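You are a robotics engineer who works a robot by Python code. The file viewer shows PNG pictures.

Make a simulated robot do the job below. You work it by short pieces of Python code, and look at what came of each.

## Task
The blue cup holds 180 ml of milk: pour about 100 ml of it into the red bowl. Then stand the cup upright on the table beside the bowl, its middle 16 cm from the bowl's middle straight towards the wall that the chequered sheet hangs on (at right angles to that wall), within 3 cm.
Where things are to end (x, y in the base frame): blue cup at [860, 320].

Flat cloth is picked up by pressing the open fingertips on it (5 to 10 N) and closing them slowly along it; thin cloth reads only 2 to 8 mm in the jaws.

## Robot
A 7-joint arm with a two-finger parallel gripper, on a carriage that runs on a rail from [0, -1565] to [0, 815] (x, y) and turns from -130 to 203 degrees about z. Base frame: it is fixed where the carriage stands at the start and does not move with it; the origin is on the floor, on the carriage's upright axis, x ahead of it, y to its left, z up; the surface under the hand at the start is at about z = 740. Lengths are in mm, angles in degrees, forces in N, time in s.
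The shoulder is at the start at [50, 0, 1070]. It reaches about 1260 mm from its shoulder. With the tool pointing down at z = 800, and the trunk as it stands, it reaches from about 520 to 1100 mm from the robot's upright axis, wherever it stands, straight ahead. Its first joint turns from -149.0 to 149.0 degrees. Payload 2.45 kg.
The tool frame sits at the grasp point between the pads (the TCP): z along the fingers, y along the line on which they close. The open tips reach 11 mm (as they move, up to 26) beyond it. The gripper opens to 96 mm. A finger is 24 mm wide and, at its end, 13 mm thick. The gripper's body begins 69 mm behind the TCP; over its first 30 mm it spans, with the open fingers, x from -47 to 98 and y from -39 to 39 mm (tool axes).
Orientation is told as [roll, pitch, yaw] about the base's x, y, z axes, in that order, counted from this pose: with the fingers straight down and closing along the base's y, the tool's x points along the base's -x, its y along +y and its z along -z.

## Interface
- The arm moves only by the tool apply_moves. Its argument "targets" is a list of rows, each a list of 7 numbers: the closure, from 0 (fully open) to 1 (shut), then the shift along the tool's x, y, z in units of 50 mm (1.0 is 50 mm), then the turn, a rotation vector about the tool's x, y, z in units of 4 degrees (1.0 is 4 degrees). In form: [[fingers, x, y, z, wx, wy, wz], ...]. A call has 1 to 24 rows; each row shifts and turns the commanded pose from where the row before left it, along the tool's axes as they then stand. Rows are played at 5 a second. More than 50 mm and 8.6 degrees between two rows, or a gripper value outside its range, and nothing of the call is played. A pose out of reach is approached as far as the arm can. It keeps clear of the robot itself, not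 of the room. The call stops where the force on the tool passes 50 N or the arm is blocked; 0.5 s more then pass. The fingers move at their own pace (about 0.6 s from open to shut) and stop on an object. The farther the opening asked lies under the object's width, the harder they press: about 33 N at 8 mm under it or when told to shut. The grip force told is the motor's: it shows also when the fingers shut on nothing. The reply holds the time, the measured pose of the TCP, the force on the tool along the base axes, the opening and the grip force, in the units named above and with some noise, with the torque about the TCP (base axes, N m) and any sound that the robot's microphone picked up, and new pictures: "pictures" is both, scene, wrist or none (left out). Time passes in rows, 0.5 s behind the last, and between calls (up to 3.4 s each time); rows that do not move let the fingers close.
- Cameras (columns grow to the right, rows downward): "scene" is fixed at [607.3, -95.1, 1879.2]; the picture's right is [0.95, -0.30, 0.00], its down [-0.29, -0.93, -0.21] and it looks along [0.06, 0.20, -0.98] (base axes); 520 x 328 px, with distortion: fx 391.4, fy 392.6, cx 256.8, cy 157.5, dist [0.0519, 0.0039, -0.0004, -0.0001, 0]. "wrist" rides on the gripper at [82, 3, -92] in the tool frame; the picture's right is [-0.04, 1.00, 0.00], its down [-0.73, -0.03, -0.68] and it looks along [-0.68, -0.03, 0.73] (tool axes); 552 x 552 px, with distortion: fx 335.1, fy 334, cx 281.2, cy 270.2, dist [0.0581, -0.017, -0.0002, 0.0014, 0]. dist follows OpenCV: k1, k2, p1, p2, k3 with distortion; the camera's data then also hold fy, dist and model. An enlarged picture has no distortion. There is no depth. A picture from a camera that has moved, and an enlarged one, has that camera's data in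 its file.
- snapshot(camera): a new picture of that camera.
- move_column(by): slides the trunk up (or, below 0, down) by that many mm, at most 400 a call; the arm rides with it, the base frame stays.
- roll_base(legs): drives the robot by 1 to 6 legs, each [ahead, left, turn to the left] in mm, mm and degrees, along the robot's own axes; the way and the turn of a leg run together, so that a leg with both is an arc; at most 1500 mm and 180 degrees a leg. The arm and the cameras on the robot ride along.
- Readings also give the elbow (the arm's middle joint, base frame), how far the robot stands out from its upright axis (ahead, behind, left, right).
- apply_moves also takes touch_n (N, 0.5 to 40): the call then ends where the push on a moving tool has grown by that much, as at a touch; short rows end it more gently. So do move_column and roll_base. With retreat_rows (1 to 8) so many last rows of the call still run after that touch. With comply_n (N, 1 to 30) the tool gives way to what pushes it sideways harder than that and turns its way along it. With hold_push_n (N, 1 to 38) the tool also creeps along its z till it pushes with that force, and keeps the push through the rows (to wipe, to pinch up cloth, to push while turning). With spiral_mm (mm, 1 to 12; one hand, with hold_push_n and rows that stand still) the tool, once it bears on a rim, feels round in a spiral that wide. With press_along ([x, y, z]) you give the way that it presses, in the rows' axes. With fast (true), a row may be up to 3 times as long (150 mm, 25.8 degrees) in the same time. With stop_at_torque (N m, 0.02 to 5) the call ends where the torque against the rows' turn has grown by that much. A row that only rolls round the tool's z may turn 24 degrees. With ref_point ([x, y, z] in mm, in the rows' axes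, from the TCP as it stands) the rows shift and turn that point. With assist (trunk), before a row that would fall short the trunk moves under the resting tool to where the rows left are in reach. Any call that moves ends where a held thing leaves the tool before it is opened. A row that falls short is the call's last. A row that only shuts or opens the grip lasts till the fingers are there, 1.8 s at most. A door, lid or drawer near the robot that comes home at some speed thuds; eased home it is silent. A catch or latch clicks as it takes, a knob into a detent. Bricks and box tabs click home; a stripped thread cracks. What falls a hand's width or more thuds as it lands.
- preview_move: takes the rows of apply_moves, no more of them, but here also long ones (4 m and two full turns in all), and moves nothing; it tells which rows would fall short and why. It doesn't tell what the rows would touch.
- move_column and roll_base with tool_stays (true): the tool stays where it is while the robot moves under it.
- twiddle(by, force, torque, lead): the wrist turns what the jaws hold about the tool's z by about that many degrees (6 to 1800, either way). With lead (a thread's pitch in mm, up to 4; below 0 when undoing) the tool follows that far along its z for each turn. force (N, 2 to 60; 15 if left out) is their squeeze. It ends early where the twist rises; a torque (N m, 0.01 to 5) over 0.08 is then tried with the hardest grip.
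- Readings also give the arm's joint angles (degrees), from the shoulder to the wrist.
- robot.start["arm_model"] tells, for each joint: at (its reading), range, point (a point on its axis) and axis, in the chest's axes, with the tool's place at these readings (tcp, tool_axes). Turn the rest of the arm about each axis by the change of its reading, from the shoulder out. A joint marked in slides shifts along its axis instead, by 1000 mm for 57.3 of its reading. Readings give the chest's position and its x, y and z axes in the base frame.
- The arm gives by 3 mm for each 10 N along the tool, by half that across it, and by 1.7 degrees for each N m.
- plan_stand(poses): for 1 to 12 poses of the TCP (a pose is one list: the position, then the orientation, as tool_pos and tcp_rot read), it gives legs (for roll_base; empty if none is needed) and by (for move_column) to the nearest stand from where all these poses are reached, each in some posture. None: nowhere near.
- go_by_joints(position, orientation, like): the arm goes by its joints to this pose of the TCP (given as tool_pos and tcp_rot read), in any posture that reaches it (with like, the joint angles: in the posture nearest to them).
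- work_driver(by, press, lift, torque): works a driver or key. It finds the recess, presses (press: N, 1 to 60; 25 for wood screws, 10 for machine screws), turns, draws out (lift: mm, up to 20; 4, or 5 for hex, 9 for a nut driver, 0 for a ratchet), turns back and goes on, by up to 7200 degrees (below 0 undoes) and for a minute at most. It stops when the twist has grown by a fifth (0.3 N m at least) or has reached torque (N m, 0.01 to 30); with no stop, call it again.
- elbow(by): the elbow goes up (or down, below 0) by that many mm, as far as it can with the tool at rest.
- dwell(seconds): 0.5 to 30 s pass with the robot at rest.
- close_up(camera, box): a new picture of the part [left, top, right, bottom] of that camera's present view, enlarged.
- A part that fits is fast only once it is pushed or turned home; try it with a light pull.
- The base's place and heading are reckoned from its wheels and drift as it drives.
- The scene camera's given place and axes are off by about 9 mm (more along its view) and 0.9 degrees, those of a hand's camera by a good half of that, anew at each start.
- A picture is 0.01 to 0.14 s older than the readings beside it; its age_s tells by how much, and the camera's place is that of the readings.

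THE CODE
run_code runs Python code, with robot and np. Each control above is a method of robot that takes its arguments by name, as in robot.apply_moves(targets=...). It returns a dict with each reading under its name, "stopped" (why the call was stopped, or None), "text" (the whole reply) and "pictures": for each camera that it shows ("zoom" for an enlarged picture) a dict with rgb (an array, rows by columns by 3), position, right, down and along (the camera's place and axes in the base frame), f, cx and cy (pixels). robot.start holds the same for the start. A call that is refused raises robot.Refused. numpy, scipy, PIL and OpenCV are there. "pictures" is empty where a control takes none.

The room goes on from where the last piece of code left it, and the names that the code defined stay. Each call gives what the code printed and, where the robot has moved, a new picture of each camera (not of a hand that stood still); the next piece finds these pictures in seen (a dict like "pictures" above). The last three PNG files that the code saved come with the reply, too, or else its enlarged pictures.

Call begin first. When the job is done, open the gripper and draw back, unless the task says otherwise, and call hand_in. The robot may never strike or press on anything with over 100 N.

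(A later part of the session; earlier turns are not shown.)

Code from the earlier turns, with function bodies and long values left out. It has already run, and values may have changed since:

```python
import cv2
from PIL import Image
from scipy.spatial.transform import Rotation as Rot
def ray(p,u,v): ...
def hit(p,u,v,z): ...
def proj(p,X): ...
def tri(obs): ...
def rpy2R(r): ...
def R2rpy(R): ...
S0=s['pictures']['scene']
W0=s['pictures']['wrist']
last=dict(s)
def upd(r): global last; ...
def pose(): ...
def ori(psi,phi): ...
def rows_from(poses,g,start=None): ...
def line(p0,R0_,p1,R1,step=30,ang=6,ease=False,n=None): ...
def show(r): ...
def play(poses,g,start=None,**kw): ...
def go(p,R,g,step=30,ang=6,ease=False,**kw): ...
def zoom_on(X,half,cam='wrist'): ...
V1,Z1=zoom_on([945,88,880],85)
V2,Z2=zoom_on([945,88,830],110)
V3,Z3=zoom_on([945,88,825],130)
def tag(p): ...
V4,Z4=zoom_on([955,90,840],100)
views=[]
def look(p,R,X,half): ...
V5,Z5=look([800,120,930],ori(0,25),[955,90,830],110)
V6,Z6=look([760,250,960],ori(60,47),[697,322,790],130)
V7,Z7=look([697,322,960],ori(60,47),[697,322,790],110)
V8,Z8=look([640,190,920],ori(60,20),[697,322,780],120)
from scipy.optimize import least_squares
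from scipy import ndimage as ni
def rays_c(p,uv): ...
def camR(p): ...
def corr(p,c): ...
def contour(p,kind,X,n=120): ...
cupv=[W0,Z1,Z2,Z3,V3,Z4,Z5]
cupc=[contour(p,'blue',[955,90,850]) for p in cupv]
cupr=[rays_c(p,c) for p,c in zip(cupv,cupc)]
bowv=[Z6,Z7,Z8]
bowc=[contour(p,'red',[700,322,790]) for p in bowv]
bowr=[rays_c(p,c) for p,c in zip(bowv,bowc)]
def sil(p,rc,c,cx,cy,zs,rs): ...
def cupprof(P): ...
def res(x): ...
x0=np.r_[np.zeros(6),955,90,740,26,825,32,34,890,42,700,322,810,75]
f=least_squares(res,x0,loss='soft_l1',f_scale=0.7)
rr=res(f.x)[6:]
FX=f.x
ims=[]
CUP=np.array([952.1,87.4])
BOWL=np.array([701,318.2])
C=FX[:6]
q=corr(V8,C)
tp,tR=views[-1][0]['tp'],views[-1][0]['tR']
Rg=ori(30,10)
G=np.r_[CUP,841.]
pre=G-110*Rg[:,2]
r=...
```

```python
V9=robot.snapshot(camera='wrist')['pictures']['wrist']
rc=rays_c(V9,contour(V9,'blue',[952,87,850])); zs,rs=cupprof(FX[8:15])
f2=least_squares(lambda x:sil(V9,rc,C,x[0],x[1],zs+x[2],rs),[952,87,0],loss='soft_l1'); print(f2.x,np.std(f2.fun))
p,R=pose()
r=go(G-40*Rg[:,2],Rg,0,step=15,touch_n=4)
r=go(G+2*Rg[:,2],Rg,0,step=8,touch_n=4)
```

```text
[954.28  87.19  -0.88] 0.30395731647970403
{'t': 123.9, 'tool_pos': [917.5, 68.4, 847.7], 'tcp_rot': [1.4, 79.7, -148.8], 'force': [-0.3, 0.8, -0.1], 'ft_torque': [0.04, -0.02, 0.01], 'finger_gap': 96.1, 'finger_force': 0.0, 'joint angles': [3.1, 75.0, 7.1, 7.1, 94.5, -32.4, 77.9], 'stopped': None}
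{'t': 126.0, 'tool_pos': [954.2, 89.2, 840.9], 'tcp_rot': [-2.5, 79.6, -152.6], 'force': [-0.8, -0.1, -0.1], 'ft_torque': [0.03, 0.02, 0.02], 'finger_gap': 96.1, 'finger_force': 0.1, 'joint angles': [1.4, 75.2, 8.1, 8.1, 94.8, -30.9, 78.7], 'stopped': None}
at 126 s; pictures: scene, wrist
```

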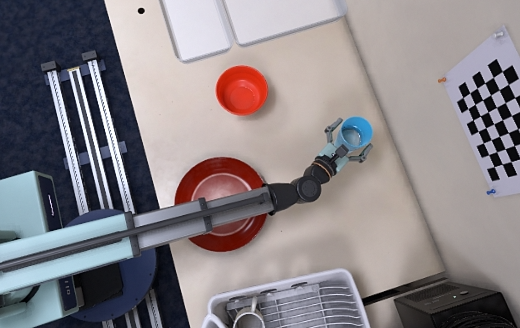

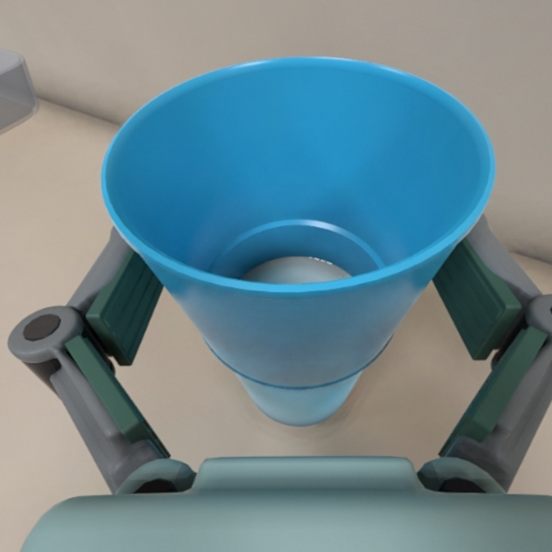

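```python
def still(g,n=3,**kw):
    return upd(robot.apply_moves(targets=[[g,0,0,0,0,0,0]]*n,**kw))
def oerr(R):
    return np.degrees(Rot.from_matrix(R.T@pose()[1]).as_rotvec())
still(0,3); print(oerr(Rg),pose()[0])
Vpre=tag(robot.snapshot(camera='wrist')['pictures']['wrist'])
rc=rays_c(Vpre,contour(Vpre,'blue',[952,87,880])); 
for g in (0.1,0.16,0.2,0.24):
    r=still(g,4); print(g,r['finger_gap'],r['finger_force'],r.get('mean force'),r['ft_torque'])
```

```text
[-0.06 -0.39  0.47] [954.1  89.1 840.8]
0.1 86.2 0.0 [0.07, 0.06, 0.05] [0.0, 0.03, -0.02]
0.16 80.5 0.2 [0.08, -0.08, -0.07] [-0.04, 0.01, -0.03]
0.2 76.8 0.1 [-0.2, 0.16, 0.0] [-0.02, -0.01, 0.0]
0.24 75.6 8.5 [-0.01, -0.07, 0.19] [0.01, -0.02, 0.01]
at 132 s; pictures: scene, wrist
```

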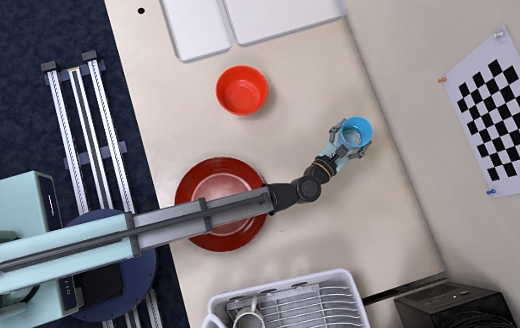

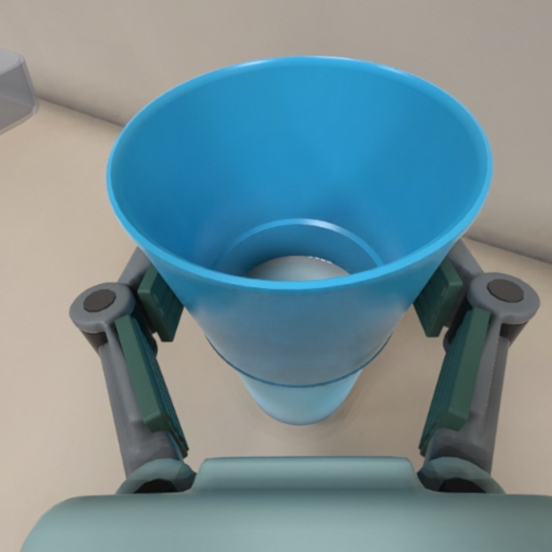

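```python
GR=0.275
r=still(GR,5); print(r['finger_gap'],r['finger_force'],r.get('mean force'))
Pg,Rg_m=pose()
Vg=tag(robot.snapshot(camera='wrist')['pictures']['wrist'])
r=go(Pg+[0,0,60],Rg_m,GR,step=10,ease=True)
upd(robot.dwell(seconds=2))
W_full=[]
for i in range(4):
    r=upd(robot.dwell(seconds=30)); W_full.append(r['mean force']); print(r['mean force'])
show(r)
Vl=tag(robot.snapshot(camera='wrist')['pictures']['wrist'])
```

```text
74.1 18.6 [-0.27, -0.16, 0.24]
{'t': 135.7, 'tool_pos': [953.3, 89.3, 900.9], 'tcp_rot': [-2.5, 79.7, -152.6], 'force': [0.2, 0.3, -2.0], 'ft_torque': [-0.02, 0.02, 0.0], 'finger_gap': 74.1, 'finger_force': 18.8, 'joint angles': [1.5, 79.7, 7.8, 7.8, 87.2, -30.9, 87.5], 'stopped': None}
[0.0, -0.04, -2.25]
[0.01, -0.04, -2.21]
[0.0, -0.01, -2.28]
[-0.01, 0.03, -2.27]
{'t': 257.7, 'tool_pos': [953.4, 89.3, 900.9], 'tcp_rot': [-2.5, 79.7, -152.6], 'force': [-0.1, -1.1, -1.7], 'ft_torque': [0.0, 0.01, 0.0], 'finger_gap': 74.1, 'finger_force': 18.1, 'joint angles': [1.5, 79.7, 7.8, 7.8, 87.3, -30.9, 87.4], 'stopped': None}
at 258 s; pictures: scene, wrist
```

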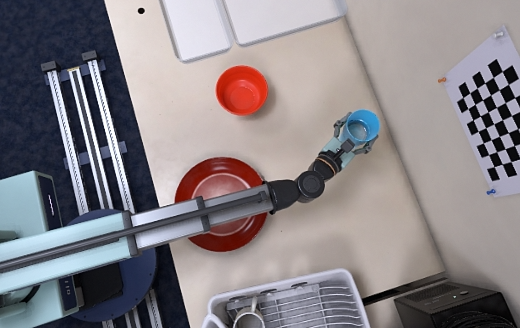

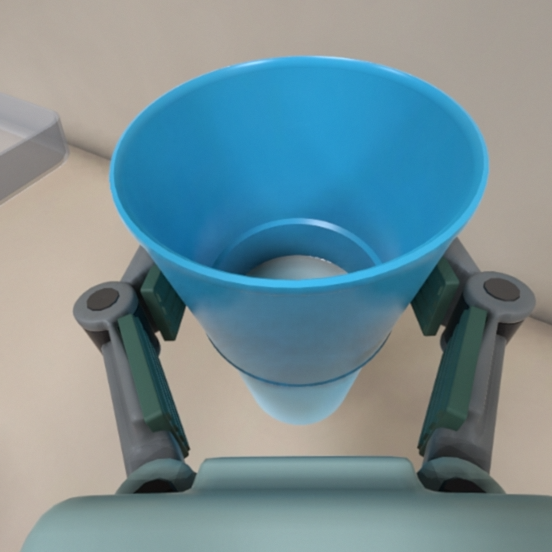

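```python
zs,rs=cupprof(FX[8:15]); zs=zs-FX[8]
def fitcup(V,guess=None,vis=False):
    # cup frame relative to tool
    q=corr(V,C); 
    im=V['rgb'].astype(float); sc=(im[...,2]-im[...,0])/(im[...,2]+im[...,0]+1); sg=(im[...,2]-im[...,1])/(im[...,2]+im[...,1]+1)
    m=ni.binary_fill_holes((sc>0.12)&(sg>0.02)); lab,_=ni.label(m); mm=lab==lab[170,300]
    c=max(cv2.findContours(mm.astype(np.uint8),cv2.RETR_EXTERNAL,cv2.CHAIN_APPROX_NONE)[0],key=len)[:,0].astype(float)
    c=c[(c[:,1]<225)|((c[:,1]>335)&(c[:,1]<440))][::5]
    rc=rays_c(V,c); d=rc@np.stack([q['right'],q['down'],q['along']])@V['tR']; o=V['tR'].T@(q['position']-V['tp'])
    Rc0=Rg.T@Rot.from_euler('z',30,degrees=True).as_matrix()  # cup axes (fwd,left,up) in tool
    def rs_(x):
        Rc=Rc0@Rot.from_rotvec(np.radians([x[3],x[4],0])).as_matrix()
        oo=Rc.T@o-np.array([x[0],x[1],x[2]]); dd=d@Rc
        t=(zs[None,:]-oo[2])/dd[:,2:3]
        return (np.hypot(oo[0]+t*dd[:,0:1],oo[1]+t*dd[:,1:2])-rs[None,:]).min(1)
    f=least_squares(rs_,[0,0,-101,0,0],loss='soft_l1',f_scale=0.5)
    return f.x,np.std(f.fun)
for V in (Vpre,Vg,Vl): print(fitcup(V))
# volume table
def vol_table(wall=1.6,bot=3.0):
    H=146.4
    z=np.linspace(bot,H,600); r=np.interp(z,[0,80.6,82.6,H],[29.3,34.7,36.7,41.2])-wall
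    dz=z[1]-z[0]
    cum=np.cumsum(np.pi*r*r*dz)/1000
    out={'level180':np.interp(180,cum,z),'full':cum[-1]}
    tab=[]
    for th in np.arange(50,86,1.):
        # liquid where x > x0(z)
        x0=r[-1]-(H-z)/np.tan(np.radians(th))
        u=np.clip(x0/r,-1,1); A=r*r*(np.arccos(u)-u*np.sqrt(1-u*u))
        tab.append((th,A.sum()*dz/1000))
    return out,np.array(tab)
for w in (1.2,2.2):
    o,t=vol_table(w); print(o); print(t[8:30].T)
```

```text
(array([  -2.82,    0.02, -102.24,   -1.05,   -1.28]), np.float64(0.5339067406850734))
(array([  -0.51,   -0.38, -103.08,   -0.78,   -0.6 ]), np.float64(0.8843060986347169))
(array([   0.25,   -2.22, -104.55,   -0.99,   -0.88]), np.float64(1.114233869179598))
{'level180': np.float64(64.7816188324356), 'full': np.float64(527.6789034177689)}
[[ 58.    59.    60.    61.    62.    63.    64.    65.    66.    67.    68.    69.    70.    71.    72.    73.    74.    75.    76.    77.    78.
   79.  ]
 [259.07 250.49 241.52 232.13 222.29 211.95 201.07 189.61 177.78 165.79 153.76 141.77 129.9  118.19 106.69  95.46  84.52  73.93  63.73  53.96  44.66
   35.9 ]]
{'level180': np.float64(68.49854185247841), 'full': np.float64(497.44621965911904)}
[[ 58.    59.    60.    61.    62.    63.    64.    65.    66.    67.    68.    69.    70.    71.    72.    73.    74.    75.    76.    77.    78.
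   79.  ]
 [248.31 240.36 232.06 223.37 214.27 204.7  194.63 184.01 172.86 161.43 149.89 138.35 126.87 115.53 104.37  93.44  82.78  72.45  62.49  52.93  43.83
   35.25]]
at 258 s; pictures: none, as the robot has not moved
```

```python
PSI=60
def Rz(a): return Rot.from_euler('z',a,degrees=True).as_matrix()
h30=Rz(30)[:,0]; l30=Rz(30)[:,1]
LIP_t=Rg_m.T@(41*l30+np.array([0,0,44.]))
LEFT=Rz(PSI)[:,1]
def Rtilt(th,psi=PSI): return Rz(psi-30)@Rot.from_rotvec(-np.radians(th)*h30).as_matrix()@Rg_m
def pourpose(th):
    s_=np.interp(th,[0,30,50,60,80],[109,60,22,12,12]); z=np.interp(th,[0,30,50,60,66,72,80],[950,915,882,866,858,852,850])
    L=np.r_[BOWL,z]-s_*LEFT; R=Rtilt(th); return L-R@LIP_t,R
a=np.linspace(0,2*np.pi,48)
cup_t=np.concatenate([np.c_[r*np.cos(a),r*np.sin(a),z-102.5+0*a] for z,r in zip(zs[::2],rs[::2])])@Rg_m
def boxpts(x,y,z):
    return np.array([[i,j,k] for i in np.linspace(*x,7) for j in np.linspace(*y,7) for k in np.linspace(*z,9)])
hand_t=np.concatenate([boxpts((-15,15),(-55,-37),(-69,20)),boxpts((-15,15),(37,55),(-69,20)),boxpts((-47,98),(-39,39),(-99,-69)),boxpts((-55,110),(-55,55),(-215,-99))])
def clear(P):
    r=np.hypot(*(P[:,:2]-BOWL).T); dz=P[:,2]-812
    d=np.where(r>76,np.hypot(r-76,np.maximum(dz,0)),dz)
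    return d.min(),P[:,2].min()-740
for th in (0,10,20,30,40,50,55,60,66,72,76,80):
    p,R=pourpose(th); print(th,p,np.round(clear(p+cup_t@R.T)),np.round(clear(p+hand_t@R.T)),p-215*R[:,2])
print(robot.preview_move(targets=rows_from([pourpose(t) for t in (0,20,40,60,70,80)],GR))['text'])
```

```text
0 [830.9 243.2 906. ] [44. 64.] [ 79. 129.] [724.58  60.24 944.04]
10 [822.84 247.86 902.12] [48. 56.] [ 65. 117.] [710.8   68.2  939.48]
20 [813.51 253.25 899.34] [49. 53.] [ 53. 106.] [695.95  76.77 934.88]
30 [802.76 259.45 897.39] [46. 54.] [43. 98.] [680.04  85.96 930.04]
40 [788.2  267.85 891.15] [37. 54.] [30. 88.] [660.83  97.05 919.91]
50 [772.07 277.17 885.13] [27. 57.] [19. 79.] [640.69 108.67 909.12]
55 [767.3  279.92 882.35] [25. 60.] [15. 76.] [634.22 112.41 903.68]
60 [762.15 282.9  879.51] [22. 63.] [11. 73.] [627.55 116.26 898.01]
66 [760.65 283.76 877.56] [23. 69.] [ 8. 72.] [624.54 118.   892.49]
72 [758.6  284.94 877.4 ] [24. 78.] [ 7. 73.] [621.31 119.87 888.58]
76 [756.96 285.89 880.14] [28. 87.] [10. 77.] [619.06 121.16 888.76]
80 [755.08 286.97 882.74] [31. 96.] [13. 82.] [616.75 122.5  888.75]
every row is in reach
at 258 s; pictures: scene, wrist
```

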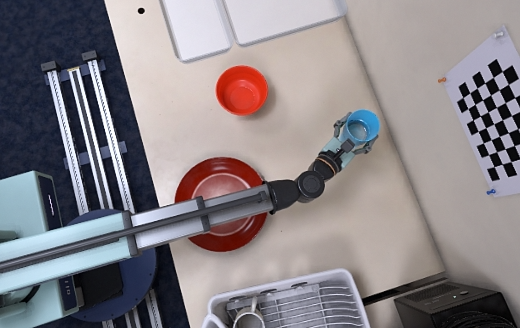

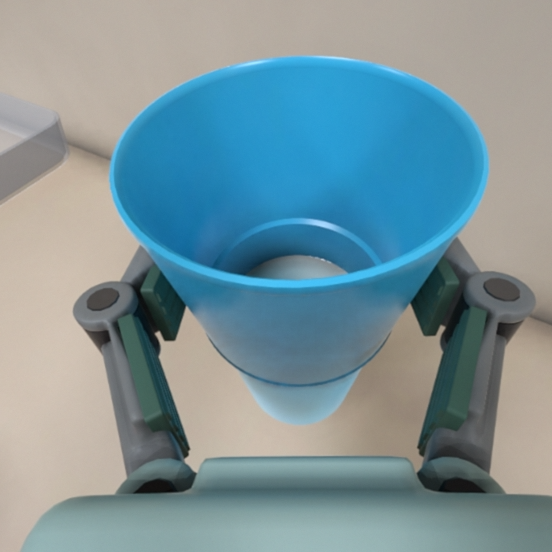

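```python
def pourpose(th):
    s_=np.interp(th,[0,30,50,60,80],[109,60,22,12,12]); z=5+np.interp(th,[0,30,50,60,66,72,80],[950,915,882,866,858,852,850])
    L=np.r_[BOWL,z]-s_*LEFT; R=Rtilt(th); return L-R@LIP_t,R
def tilt():
    p,R=pose(); up=R@Rg_m.T@np.array([0,0,1.]); return round(float(np.degrees(np.arccos(up[2]))),2), p+R@LIP_t
go(*pourpose(0),GR,step=15,ang=3,ease=True)
still(GR,3); print(tilt())
ths=55*(1-np.cos(np.linspace(0,np.pi,25)[1:]))/2
r=play([pourpose(t) for t in ths],GR); show(r)
r=upd(robot.dwell(seconds=2)); print(tilt())
W55=[]
for i in range(2):
    r=upd(robot.dwell(seconds=30)); W55.append(r['mean force']); print(r['mean force'])
show(r); print(tilt())
robot.close_up(camera='scene',box=[195,50,335,150]);
```

```text
{'t': 262.4, 'tool_pos': [830.4, 242.4, 910.1], 'tcp_rot': [-1.8, 79.8, -121.8], 'force': [-0.8, -0.5, -2.1], 'ft_torque': [0.03, 0.0, -0.03], 'finger_gap': 74.1, 'finger_force': 17.9, 'joint angles': [-4.9, 79.8, 6.5, 6.5, 84.8, -54.3, 85.0], 'stopped': None}
(0.11, array([794.45, 263.01, 953.72]))
{'t': 268.0, 'tool_pos': [768.2, 277.8, 886.2], 'tcp_rot': [82.8, 34.9, -42.8], 'force': [0.2, -0.1, -3.0], 'ft_torque': [0.04, 0.08, -0.02], 'finger_gap': 74.1, 'finger_force': 18.6, 'joint angles': [-10.7, 74.8, 4.4, 4.4, 98.6, -41.0, 18.6], 'stopped': None}
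(54.88, array([716.8 , 307.85, 878.07]))
[0.0, 0.0, -2.26]
[-0.02, 0.02, -2.26]
{'t': 330.0, 'tool_pos': [768.3, 277.9, 886.3], 'tcp_rot': [82.8, 34.9, -42.8], 'force': [0.4, -0.3, -1.9], 'ft_torque': [0.06, 0.07, 0.0], 'finger_gap': 74.1, 'finger_force': 18.2, 'joint angles': [-10.7, 74.8, 4.4, 4.4, 98.6, -41.0, 18.6], 'stopped': None}
(54.88, array([716.8 , 307.85, 878.07]))
at 330 s; pictures: scene, wrist, 087_zoom.png
```

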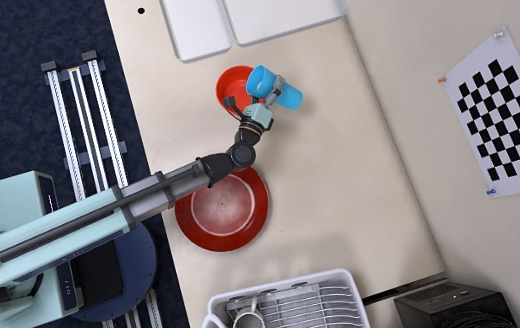

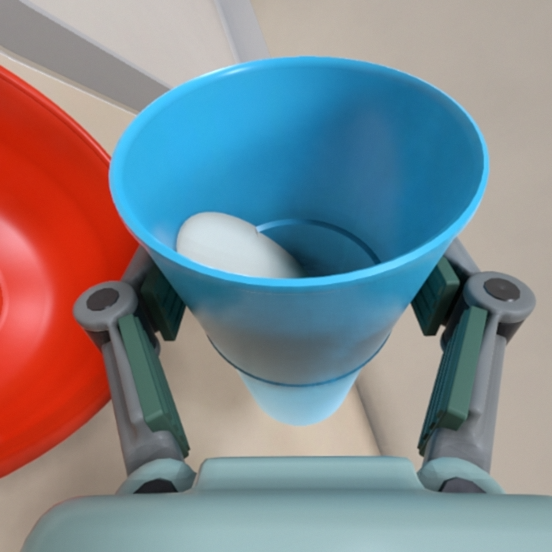

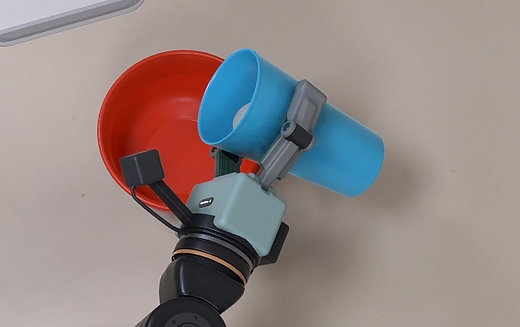

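```python
def tiltto(a,b,n,start=None,**kw):
    ths=a+(b-a)*(1-np.cos(np.linspace(0,np.pi,n+1)[1:]))/2
    return play([pourpose(t) for t in ths],GR,start=start,**kw)
tiltto(55,62,8); still(GR,4); print(tilt())
r=tiltto(62,72,15,pictures='both'); print(r['t'],tilt()); A1=r['pictures']
r=still(GR,5,pictures='wrist'); print(r['t'],r['mean force'],tilt()); A2=r['pictures']
r=still(GR,5,pictures='wrist'); print(r['t'],r['mean force'],tilt()); A3=r['pictures']
r=tiltto(72,62,5,start=pourpose(72)); print(r['t'],tilt())
upd(robot.dwell(seconds=2))
for i in range(2):
    r=upd(robot.dwell(seconds=30)); print(r['mean force'])
print(r['text'])
Image.fromarray(np.hstack([A1['wrist']['rgb'],A2['wrist']['rgb'],A3['wrist']['rgb']])).save('pour1.png')
z=robot.close_up(camera='scene',box=[195,50,335,150])['pictures']['zoom']; Image.fromarray(z['rgb']).save('z.png')
```

```text
(62.15, array([710.64, 314.59, 868.4 ]))
336.3 (71.94, array([711.04, 312.2 , 856.56]))
337.5 [0.09, -0.22, -1.7] (71.94, array([711.04, 312.2 , 856.76]))
338.7 [-0.04, -0.13, -1.39] (71.94, array([711.04, 312.2 , 856.76]))
340.2 (62.15, array([710.78, 311.04, 867.31]))
[0.0, -0.02, -1.6]
[0.01, 0.02, -1.7]
t: 402.2
tool_pos: [761.0, 281.9, 883.0]
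tcp_rot: [84.6, 27.8, -41.8]
force: [-0.2, 0.0, -2.0]
mean force: [0.01, 0.02, -1.7]
ft_torque: [0.04, 0.07, 0.0]
finger_gap: 74.1
finger_force: 18.2
joint angles: [-11.3, 74.0, 4.3, 4.3, 101.9, -40.3, 8.7]
elbow: [530.5, 96.9, 927.1]
trunk travel left (down, up): [-575.0, 135.0]
robot x, y, heading: [0.8, 2.4, -0.1]
stands out: [803.0, 267.0, 1025.0, 1775.0]
chest position: [0.3, -0.5, 1069.0]
chest axes: [[1.0, 0.0, -0.0001], [0.0, 1.0, 0.0], [0.0001, 0.0, 1.0]]
stops so far: 1
at 402 s; pictures: scene, wrist, pour1.png, z.png
```

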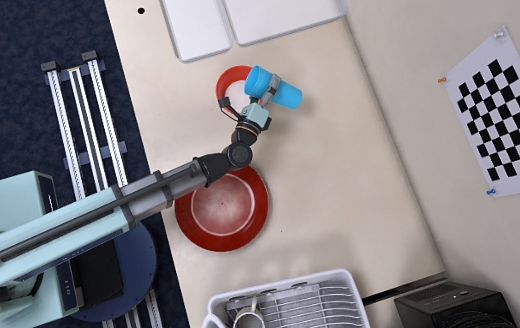

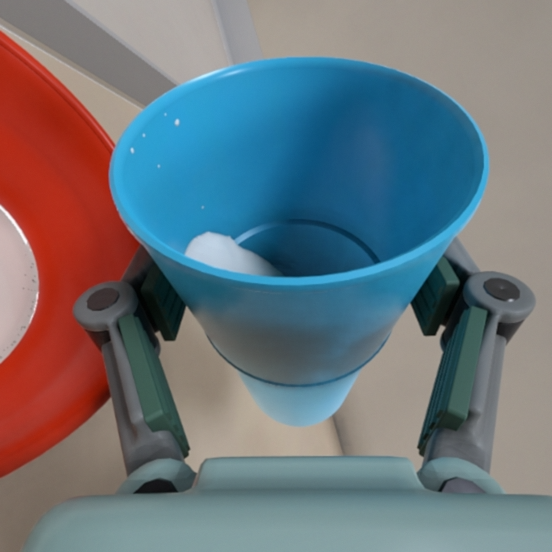

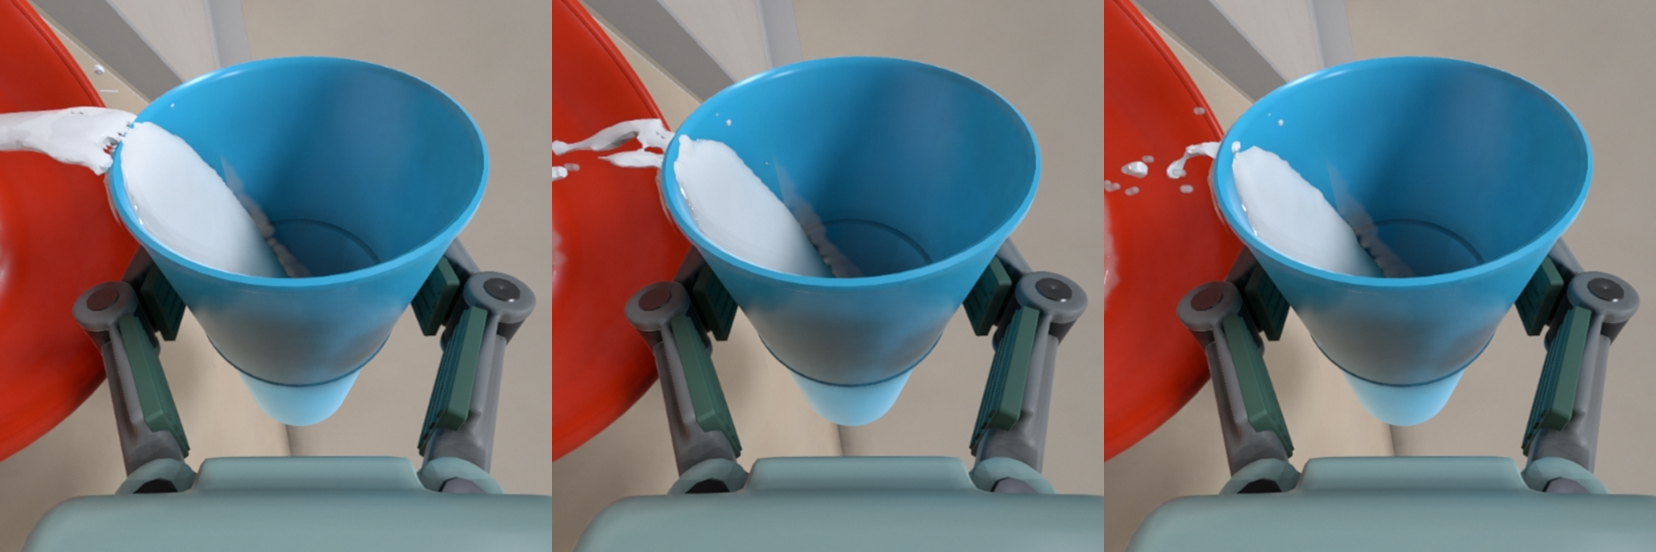

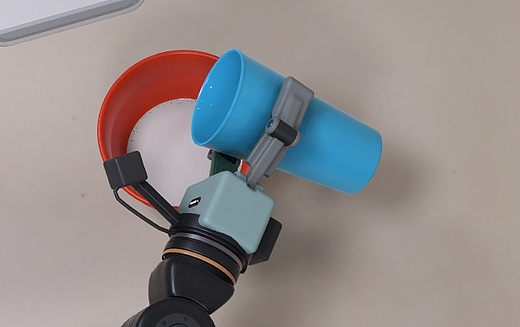

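```python
def weigh(n):
    w=[upd(robot.dwell(seconds=30))['mean force'][2] for i in range(n)]; print(w); return w
w1=weigh(3)+[-1.6,-1.7]
W0_=np.mean([w[2] for w in W_full+W55]); print(W0_,np.mean(w1))
ml=lambda w:(np.mean(w)-W0_)/9.81/1.03*1000
print('poured',ml(w1))
need=100-ml(w1)
th2=72+min(need-2,42)/11.0; print('target',th2)
r=tiltto(62,70,6); 
r=tiltto(70,th2,8,start=pourpose(70),pictures='wrist'); print(r['t'],tilt()); A1=r['pictures']
r=still(GR,5,pictures='wrist'); A2=r['pictures']
r=still(GR,5,pictures='wrist'); print(r['t'],tilt()); A3=r['pictures']
r=tiltto(th2,62,6,start=pourpose(th2)); print(r['t'],tilt())
upd(robot.dwell(seconds=2))
w2=weigh(5); print('poured',ml(w2))
Image.fromarray(np.hstack([A1['wrist']['rgb'],A2['wrist']['rgb'],A3['wrist']['rgb']])).save('pour2.png')
z=robot.close_up(camera='scene',box=[195,50,335,150])['pictures']['zoom']; Image.fromarray(z['rgb']).save('z.png')
```

```text
[-1.67, -1.69, -1.68]
-2.255 -1.668
poured 58.09407875854833
target 75.62781102195015
495.5 (75.21, array([712.74, 312.01, 857.99]))
497.9 (75.29, array([712.63, 312.22, 857.72]))
499.6 (61.95, array([712.49, 312.81, 871.31]))
[-1.18, -1.26, -1.31, -1.3, -1.28]
poured 97.87912077036506
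at 652 s; pictures: scene, wrist, pour2.png, z.png
```

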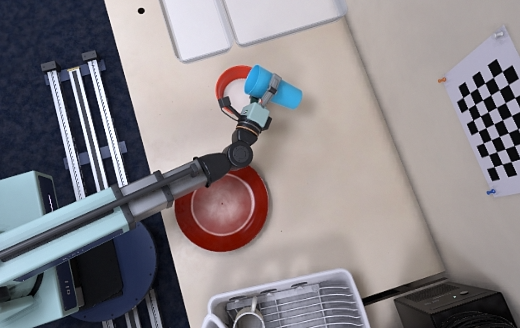

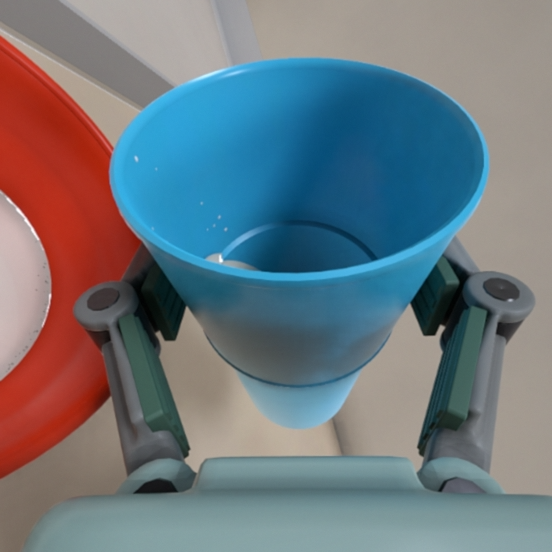

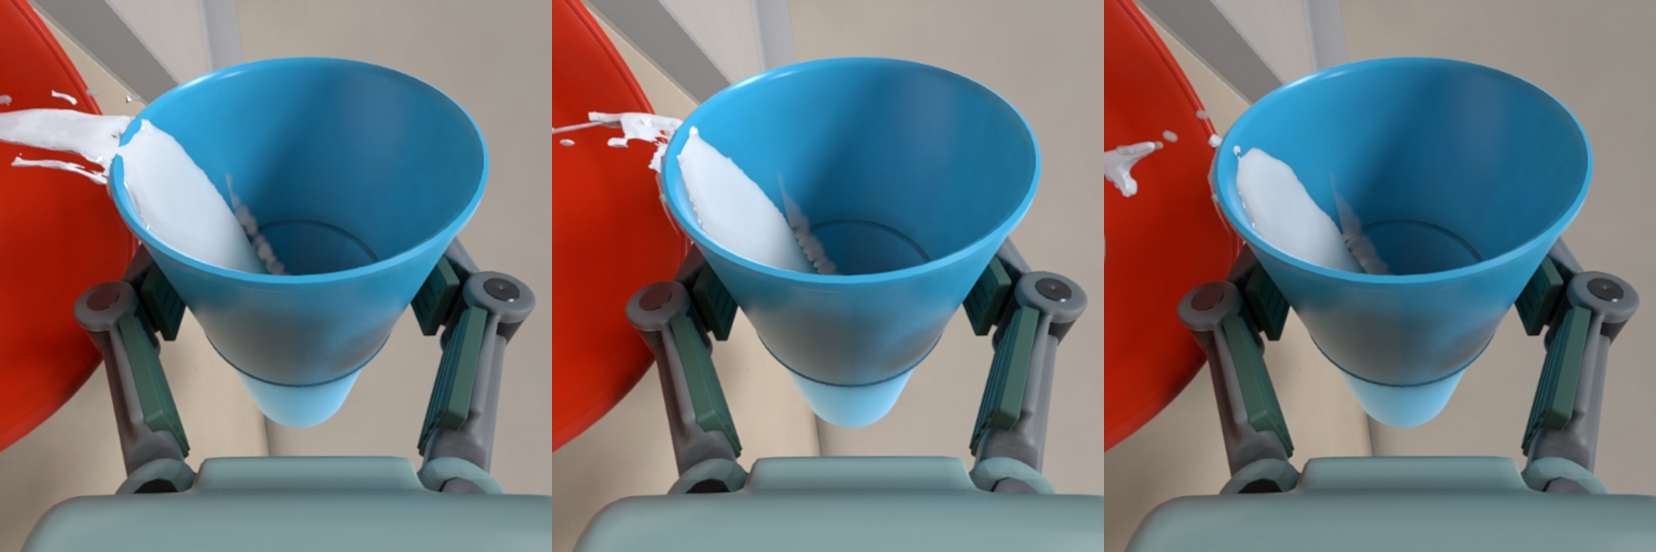

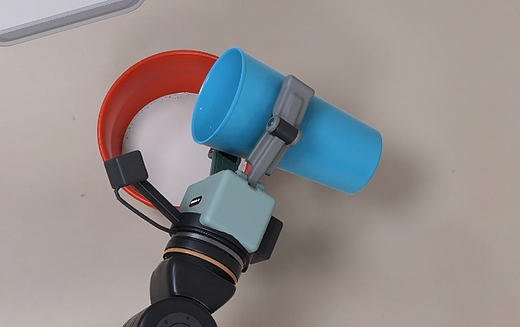

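```python
r=tiltto(62,0,22); still(GR,4); print(tilt())
w3=weigh(4); print('poured',ml(w3), ml(w2+w3))
Rp=Rtilt(0,65)
go([860,320,885],Rp,GR,step=12,ang=2,ease=True); still(GR,4)
Vh=tag(robot.snapshot(camera='wrist')['pictures']['wrist'])
print(fitcup(Vh)); print(fitcup(Vl)); print(fitcup(Vg))
Image.fromarray(np.hstack([Vg['rgb'],Vh['rgb'],((Vg['rgb'].astype(int)+Vh['rgb'])//2).astype(np.uint8)])).save('cmp.png')
z=robot.close_up(camera='scene',box=[195,30,355,150])['pictures']['zoom']; Image.fromarray(z['rgb']).save('z.png')
```

```text
(0.05, array([795.46, 264.54, 952.54]))
[-1.3, -1.26, -1.24, -1.25]
poured 98.22550795206 98.03307062889614
{'t': 780.2, 'tool_pos': [858.9, 318.0, 887.6], 'tcp_rot': [-2.6, 79.8, -118.0], 'force': [-0.1, 0.5, -0.5], 'ft_torque': [0.0, -0.03, 0.02], 'finger_gap': 74.1, 'finger_force': 17.5, 'joint angles': [-9.9, 78.7, 8.1, 8.1, 85.7, -53.8, 83.8], 'stopped': None}
(array([   0.41,   -0.75, -106.52,    0.03,   -4.62]), np.float64(6.195087664104885))
(array([   0.25,   -2.22, -104.55,   -0.99,   -0.88]), np.float64(1.114233869179598))
(array([  -0.51,   -0.38, -103.08,   -0.78,   -0.6 ]), np.float64(0.8843060986347169))
at 781 s; pictures: scene, wrist, cmp.png, z.png
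```

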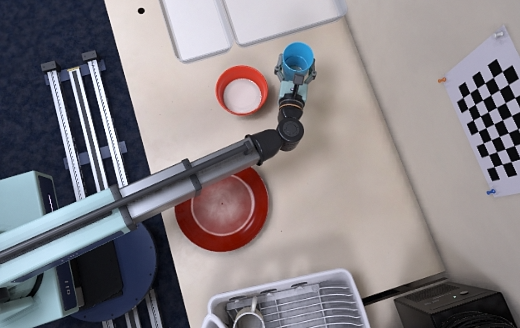

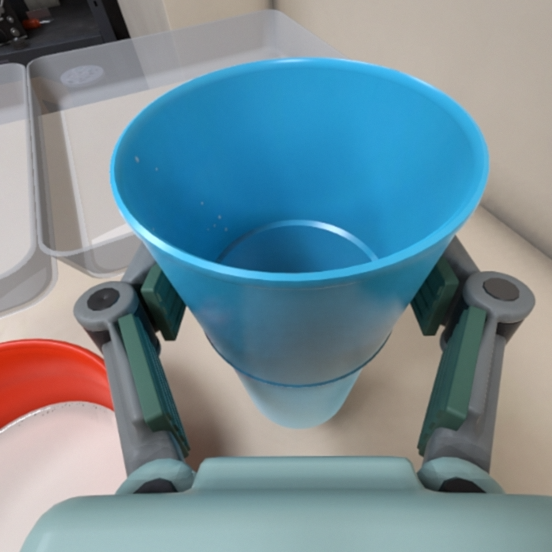

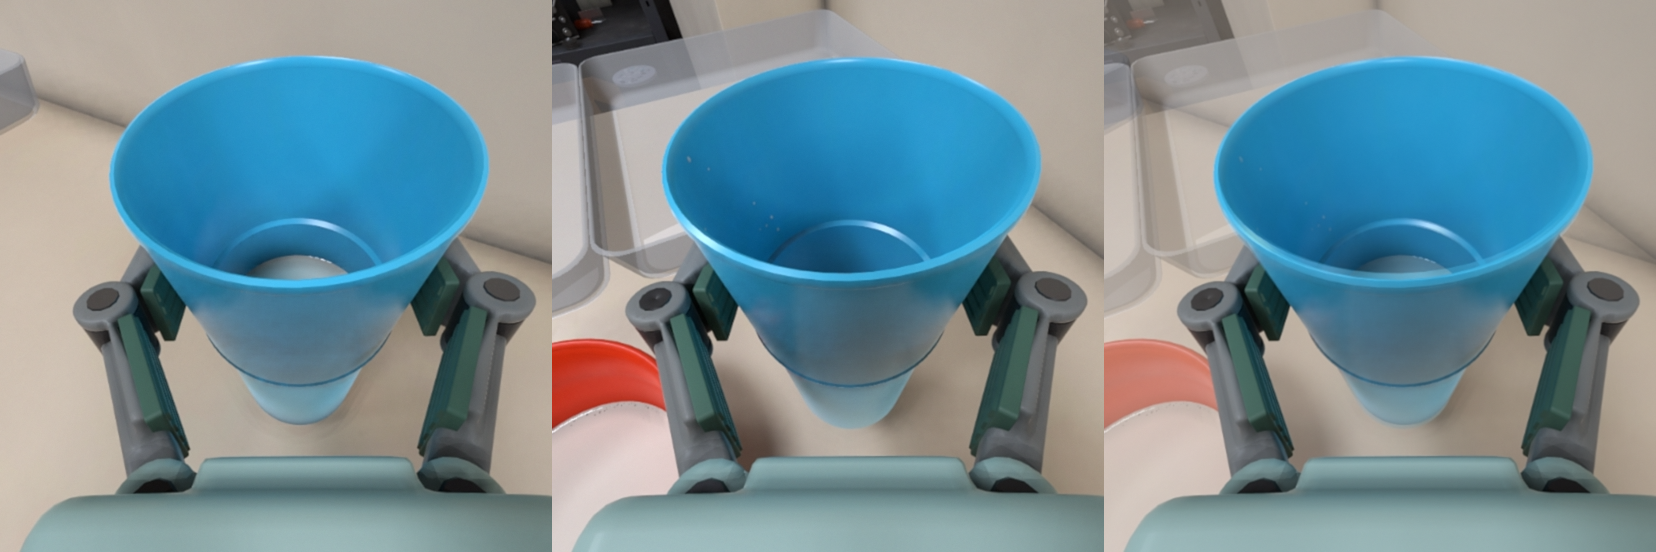

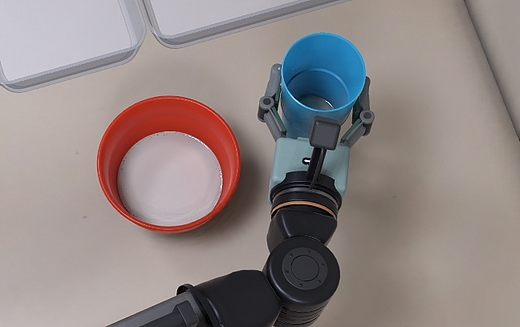

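```python
l65=Rz(65)[:,1]
Rp2=Rot.from_rotvec(-np.radians(1.5)*l65).as_matrix()@Rp
print(Rp2[:,2],Rp[:,2])
go([860.5,319.5,853],Rp2,GR,step=8,ang=1,ease=True,touch_n=4); still(GR,3); print(last['tool_pos'],oerr(Rp2))
r=go([860.5,319.5,835],Rp2,GR,step=1.2,touch_n=2.5); print(r['text'])
r=upd(robot.dwell(seconds=3)); print(r['mean force'],r['tool_pos'],r['ft_torque'])
```

```text
[ 0.42  0.89 -0.15] [ 0.42  0.89 -0.18]
{'t': 783.2, 'tool_pos': [862.0, 321.3, 851.9], 'tcp_rot': [-0.7, 80.9, -115.4], 'force': [0.1, 0.0, -0.4], 'ft_torque': [0.01, -0.03, -0.02], 'finger_gap': 74.1, 'finger_force': 17.3, 'joint angles': [-9.9, 75.9, 8.5, 8.5, 89.0, -54.2, 79.1], 'stopped': None}
[861.9, 321.2, 851.8] [ 0.36 -0.41 -0.38]
STOP t: 787.0
tool_pos: [860.3, 319.5, 841.6]
tcp_rot: [-4.2, 81.3, -119.1]
force: [-0.4, 0.0, 0.1]
ft_torque: [-0.05, -0.01, 0.01]
finger_gap: 74.1
finger_force: 18.0
joint angles: [-9.8, 75.0, 8.5, 8.5, 90.0, -54.5, 78.4]
elbow: [675.9, 109.3, 898.1]
joints allow a turn about the tool's z of: [90.0, -250.0]
trunk travel left (down, up): [-575.0, 135.0]
robot x, y, heading: [0.8, 2.4, -0.1]
stands out: [914.0, 267.0, 1025.0, 1775.0]
chest position: [0.2, -0.5, 1069.0]
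chest axes: [[1.0, -0.0001, 0.0], [0.0001, 1.0, 0.0], [0.0, 0.0, 1.0]]
stops so far: 1
stopped in row 13: the force on the tool changed by as much as was asked; the commanded pose now lies on the row's line, as far along as the tool got
{'t': 787.0, 'tool_pos': [860.3, 319.5, 841.6], 'tcp_rot': [-4.2, 81.3, -119.1], 'force': [-0.4, 0.0, 0.1], 'ft_torque': [-0.05, -0.01, 0.01], 'finger_gap': 74.1, 'finger_force': 18.0, 'joint angles': [-9.8, 75.0, 8.5, 8.5, 90.0, -54.5, 78.4], 'stopped': "stopped in row 13: the force on the tool changed by as much as was asked; the commanded pose now lies on the row's line, as far along as the tool got"}
t: 787.0
tool_pos: [860.3, 319.5, 841.6]
tcp_rot: [-4.2, 81.3, -119.1]
force: [-0.4, 0.0, 0.1]
ft_torque: [-0.05, -0.01, 0.01]
finger_gap: 74.1
finger_force: 18.0
joint angles: [-9.8, 75.0, 8.5, 8.5, 90.0, -54.5, 78.4]
elbow: [675.9, 109.3, 898.1]
joints allow a turn about the tool's z of: [90.0, -250.0]
trunk travel left (down, up): [-575.0, 135.0]
robot x, y, heading: [0.8, 2.4, -0.1]
stands out: [914.0, 267.0, 1025.0, 1775.0]
chest position: [0.2, -0.5, 1069.0]
chest axes: [[1.0, -0.0001, 0.0], [0.0001, 1.0, 0.0], [0.0, 0.0, 1.0]]
stops so far: 1
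stopped in row 13: the force on the tool changed by as much as was asked; the commanded pose now lies on the row's line, as far along as the tool got
[0.06, -0.17, -0.08] [860.4, 319.6, 841.6] [-0.06, -0.05, -0.03]
at 790 s; pictures: scene, wrist
```

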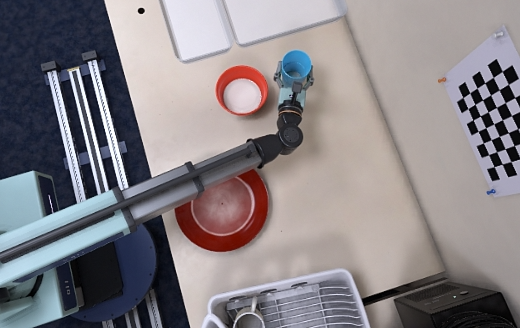

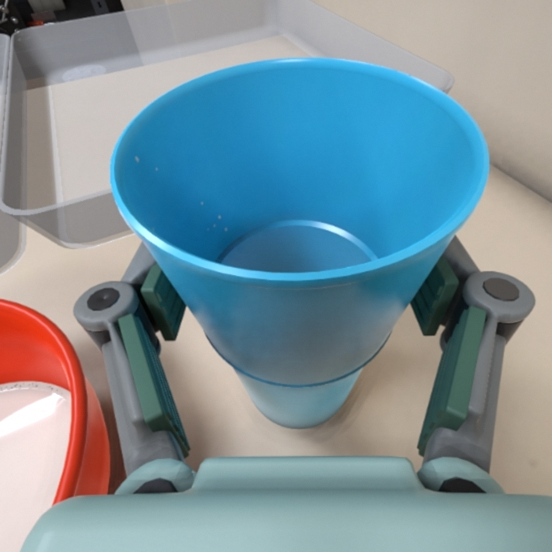

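```python
r=upd(robot.apply_moves(targets=[[g,0,0,0,0,0,0] for g in (0.24,0.24,0.2,0.2,0.15,0.1,0.05,0,0,0)])); show(r)
p,R=pose()
r=go(p-95*R[:,2]+[0,0,10],R,0,step=10,touch_n=4)
p,R=pose()
r=go(p+[0,0,110],ori(62,25),0,step=20)
upd(robot.dwell(seconds=1))
Va,Za=zoom_on([860,320,830],110)
```

```text
{'t': 792.7, 'tool_pos': [860.4, 319.7, 841.4], 'tcp_rot': [-4.8, 81.8, -119.5], 'force': [0.2, 0.2, 0.7], 'ft_torque': [0.0, -0.03, 0.01], 'finger_gap': 95.6, 'finger_force': 0.0, 'joint angles': [-9.8, 74.9, 8.5, 8.5, 90.5, -54.6, 78.0], 'stopped': None}
{'t': 797.0, 'tool_pos': [821.3, 234.0, 865.3], 'tcp_rot': [-4.8, 81.8, -119.5], 'force': [-0.6, -0.1, 0.6], 'ft_torque': [-0.01, 0.01, 0.0], 'finger_gap': 95.6, 'finger_force': 0.1, 'joint angles': [-3.3, 75.7, 7.0, 7.0, 88.4, -60.9, 78.9], 'stopped': None}
{'t': 798.7, 'tool_pos': [822.4, 233.1, 975.2], 'tcp_rot': [0.0, 64.9, -118.3], 'force': [0.1, 0.0, -0.8], 'ft_torque': [0.02, 0.04, 0.0], 'finger_gap': 95.6, 'finger_force': 0.0, 'joint angles': [-5.1, 89.8, 6.4, 6.4, 60.8, -59.9, 105.4], 'stopped': None}
at 800 s; pictures: scene, wrist, 137_zoom.png
```

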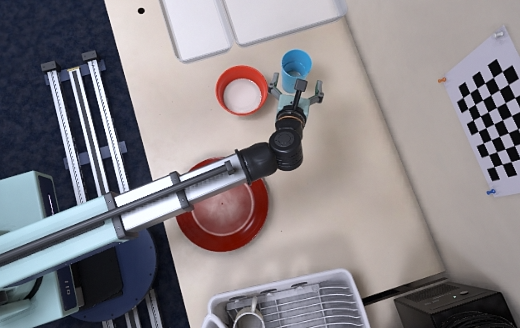

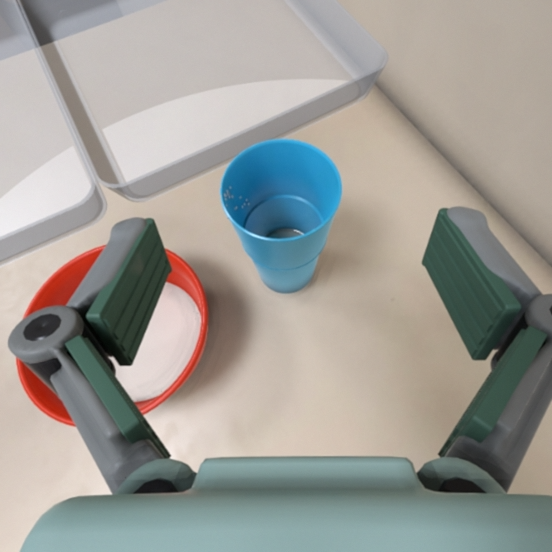

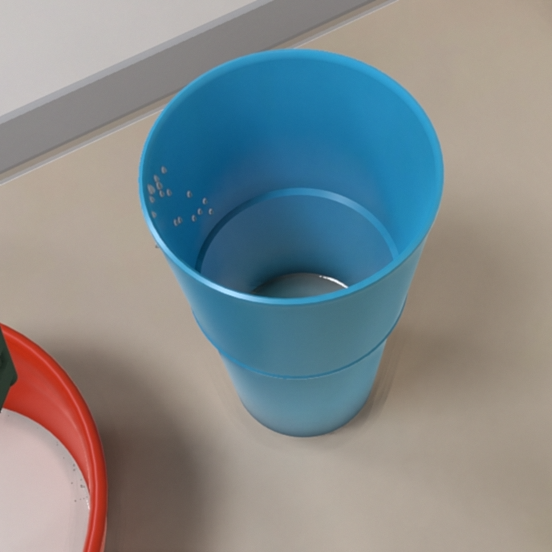

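```python
go([785,320,1030],ori(75,47),0); upd(robot.dwell(seconds=1))
Vb=robot.snapshot(camera='wrist')['pictures']['wrist']
Zb=robot.close_up(camera='wrist',box=[90,90,430,430])['pictures']['zoom']
zs2,rs2=cupprof(FX[8:15])
for V in (Za,Vb):
    rc=rays_c(V,contour(V,'blue',[860,320,860]))
    f2=least_squares(lambda x:sil(V,rc,C,x[0],x[1],zs2,rs2),[860,320],loss='soft_l1'); print('cup',f2.x,np.std(f2.fun),f2.x-BOWL)
go([760,90,1100],ori(60,60),0); upd(robot.dwell(seconds=1))
S2=robot.snapshot(camera='scene')['pictures']['scene']
Image.fromarray(Zb['rgb']).save('top.png')
Image.fromarray(np.hstack([S0['rgb'],S2['rgb']])).resize((1560,492),Image.LANCZOS).save('ba.png')
z=robot.close_up(camera='scene',box=[195,30,355,150])['pictures']['zoom']; Image.fromarray(z['rgb']).save('z.png')
```

```text
{'t': 801.1, 'tool_pos': [783.7, 320.2, 1030.2], 'tcp_rot': [0.0, 42.8, -104.8], 'force': [-0.4, -0.2, 0.1], 'ft_torque': [0.01, -0.03, -0.02], 'finger_gap': 95.6, 'finger_force': 0.1, 'joint angles': [-14.4, 99.4, 7.7, 7.7, 37.4, -78.0, 118.3], 'stopped': None}
cup [861.45 317.82] 0.4576588595681699 [160.45  -0.38]
cup [860.58 318.67] 3.7211455416482138 [159.58   0.47]
{'t': 804.4, 'tool_pos': [759.8, 89.2, 1100.8], 'tcp_rot': [0.4, 29.7, -119.8], 'force': [0.8, 0.3, 0.4], 'ft_torque': [0.02, -0.01, -0.01], 'finger_gap': 95.6, 'finger_force': 0.0, 'joint angles': [0.2, 108.4, 6.6, 6.6, 25.3, -92.3, 124.4], 'stopped': None}
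at 805 s; pictures: scene, wrist, top.png, ba.png, z.png
```

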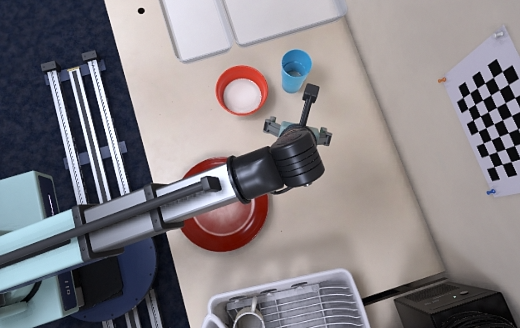

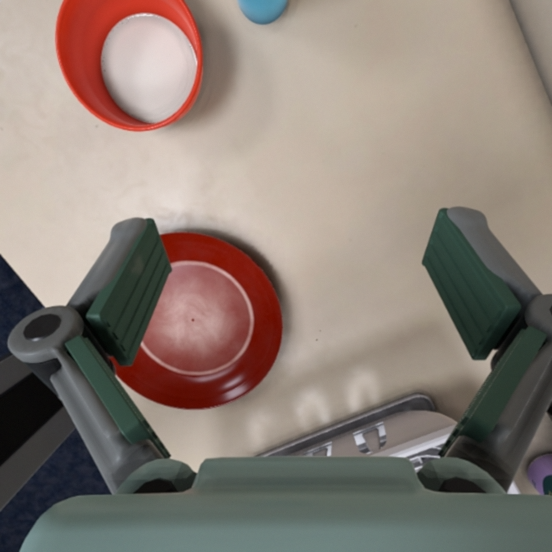

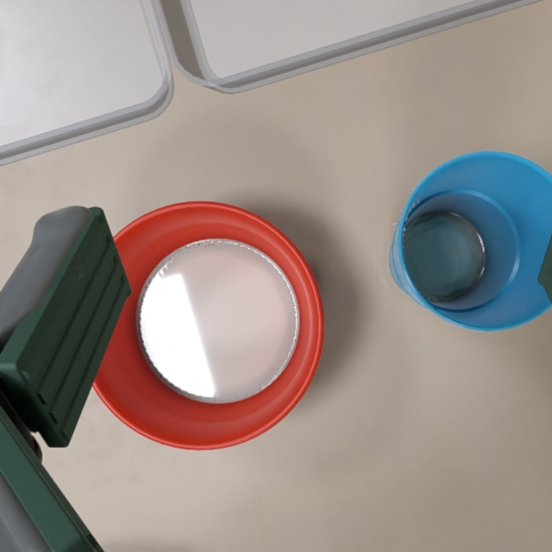

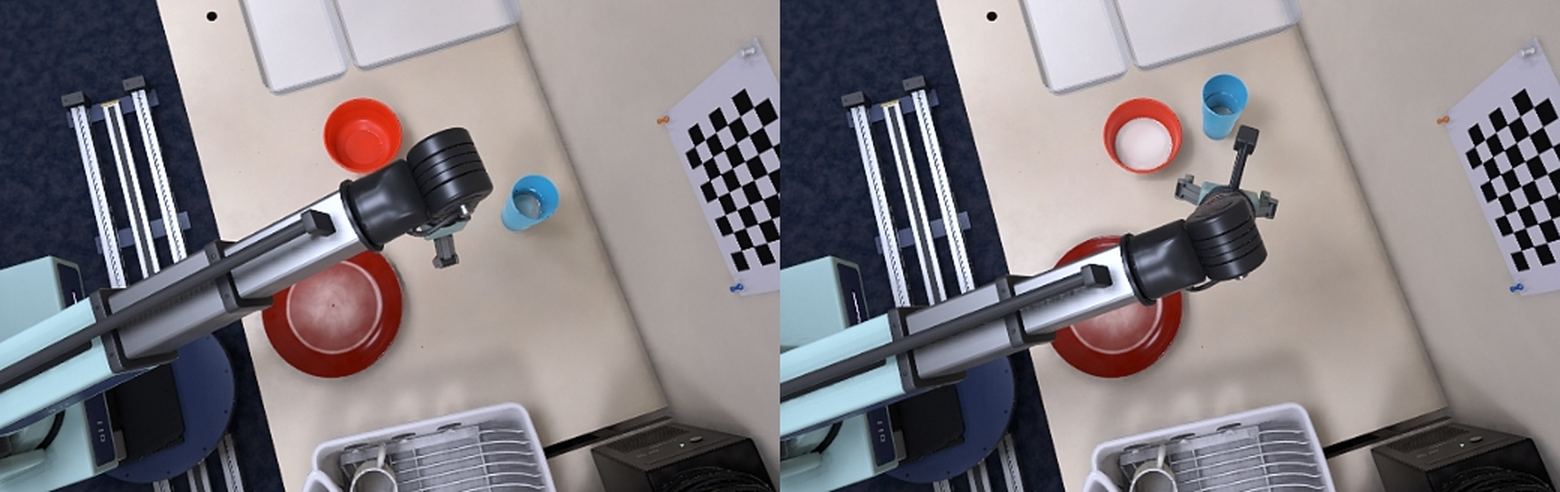

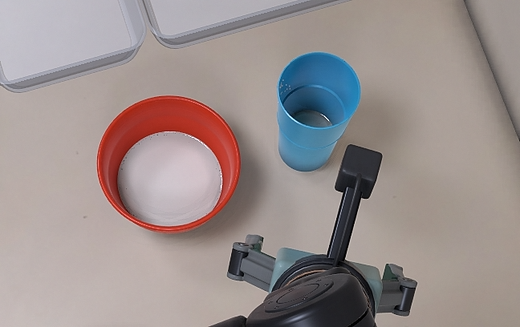

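Request:
hand_in()

```text
Handed in.
```

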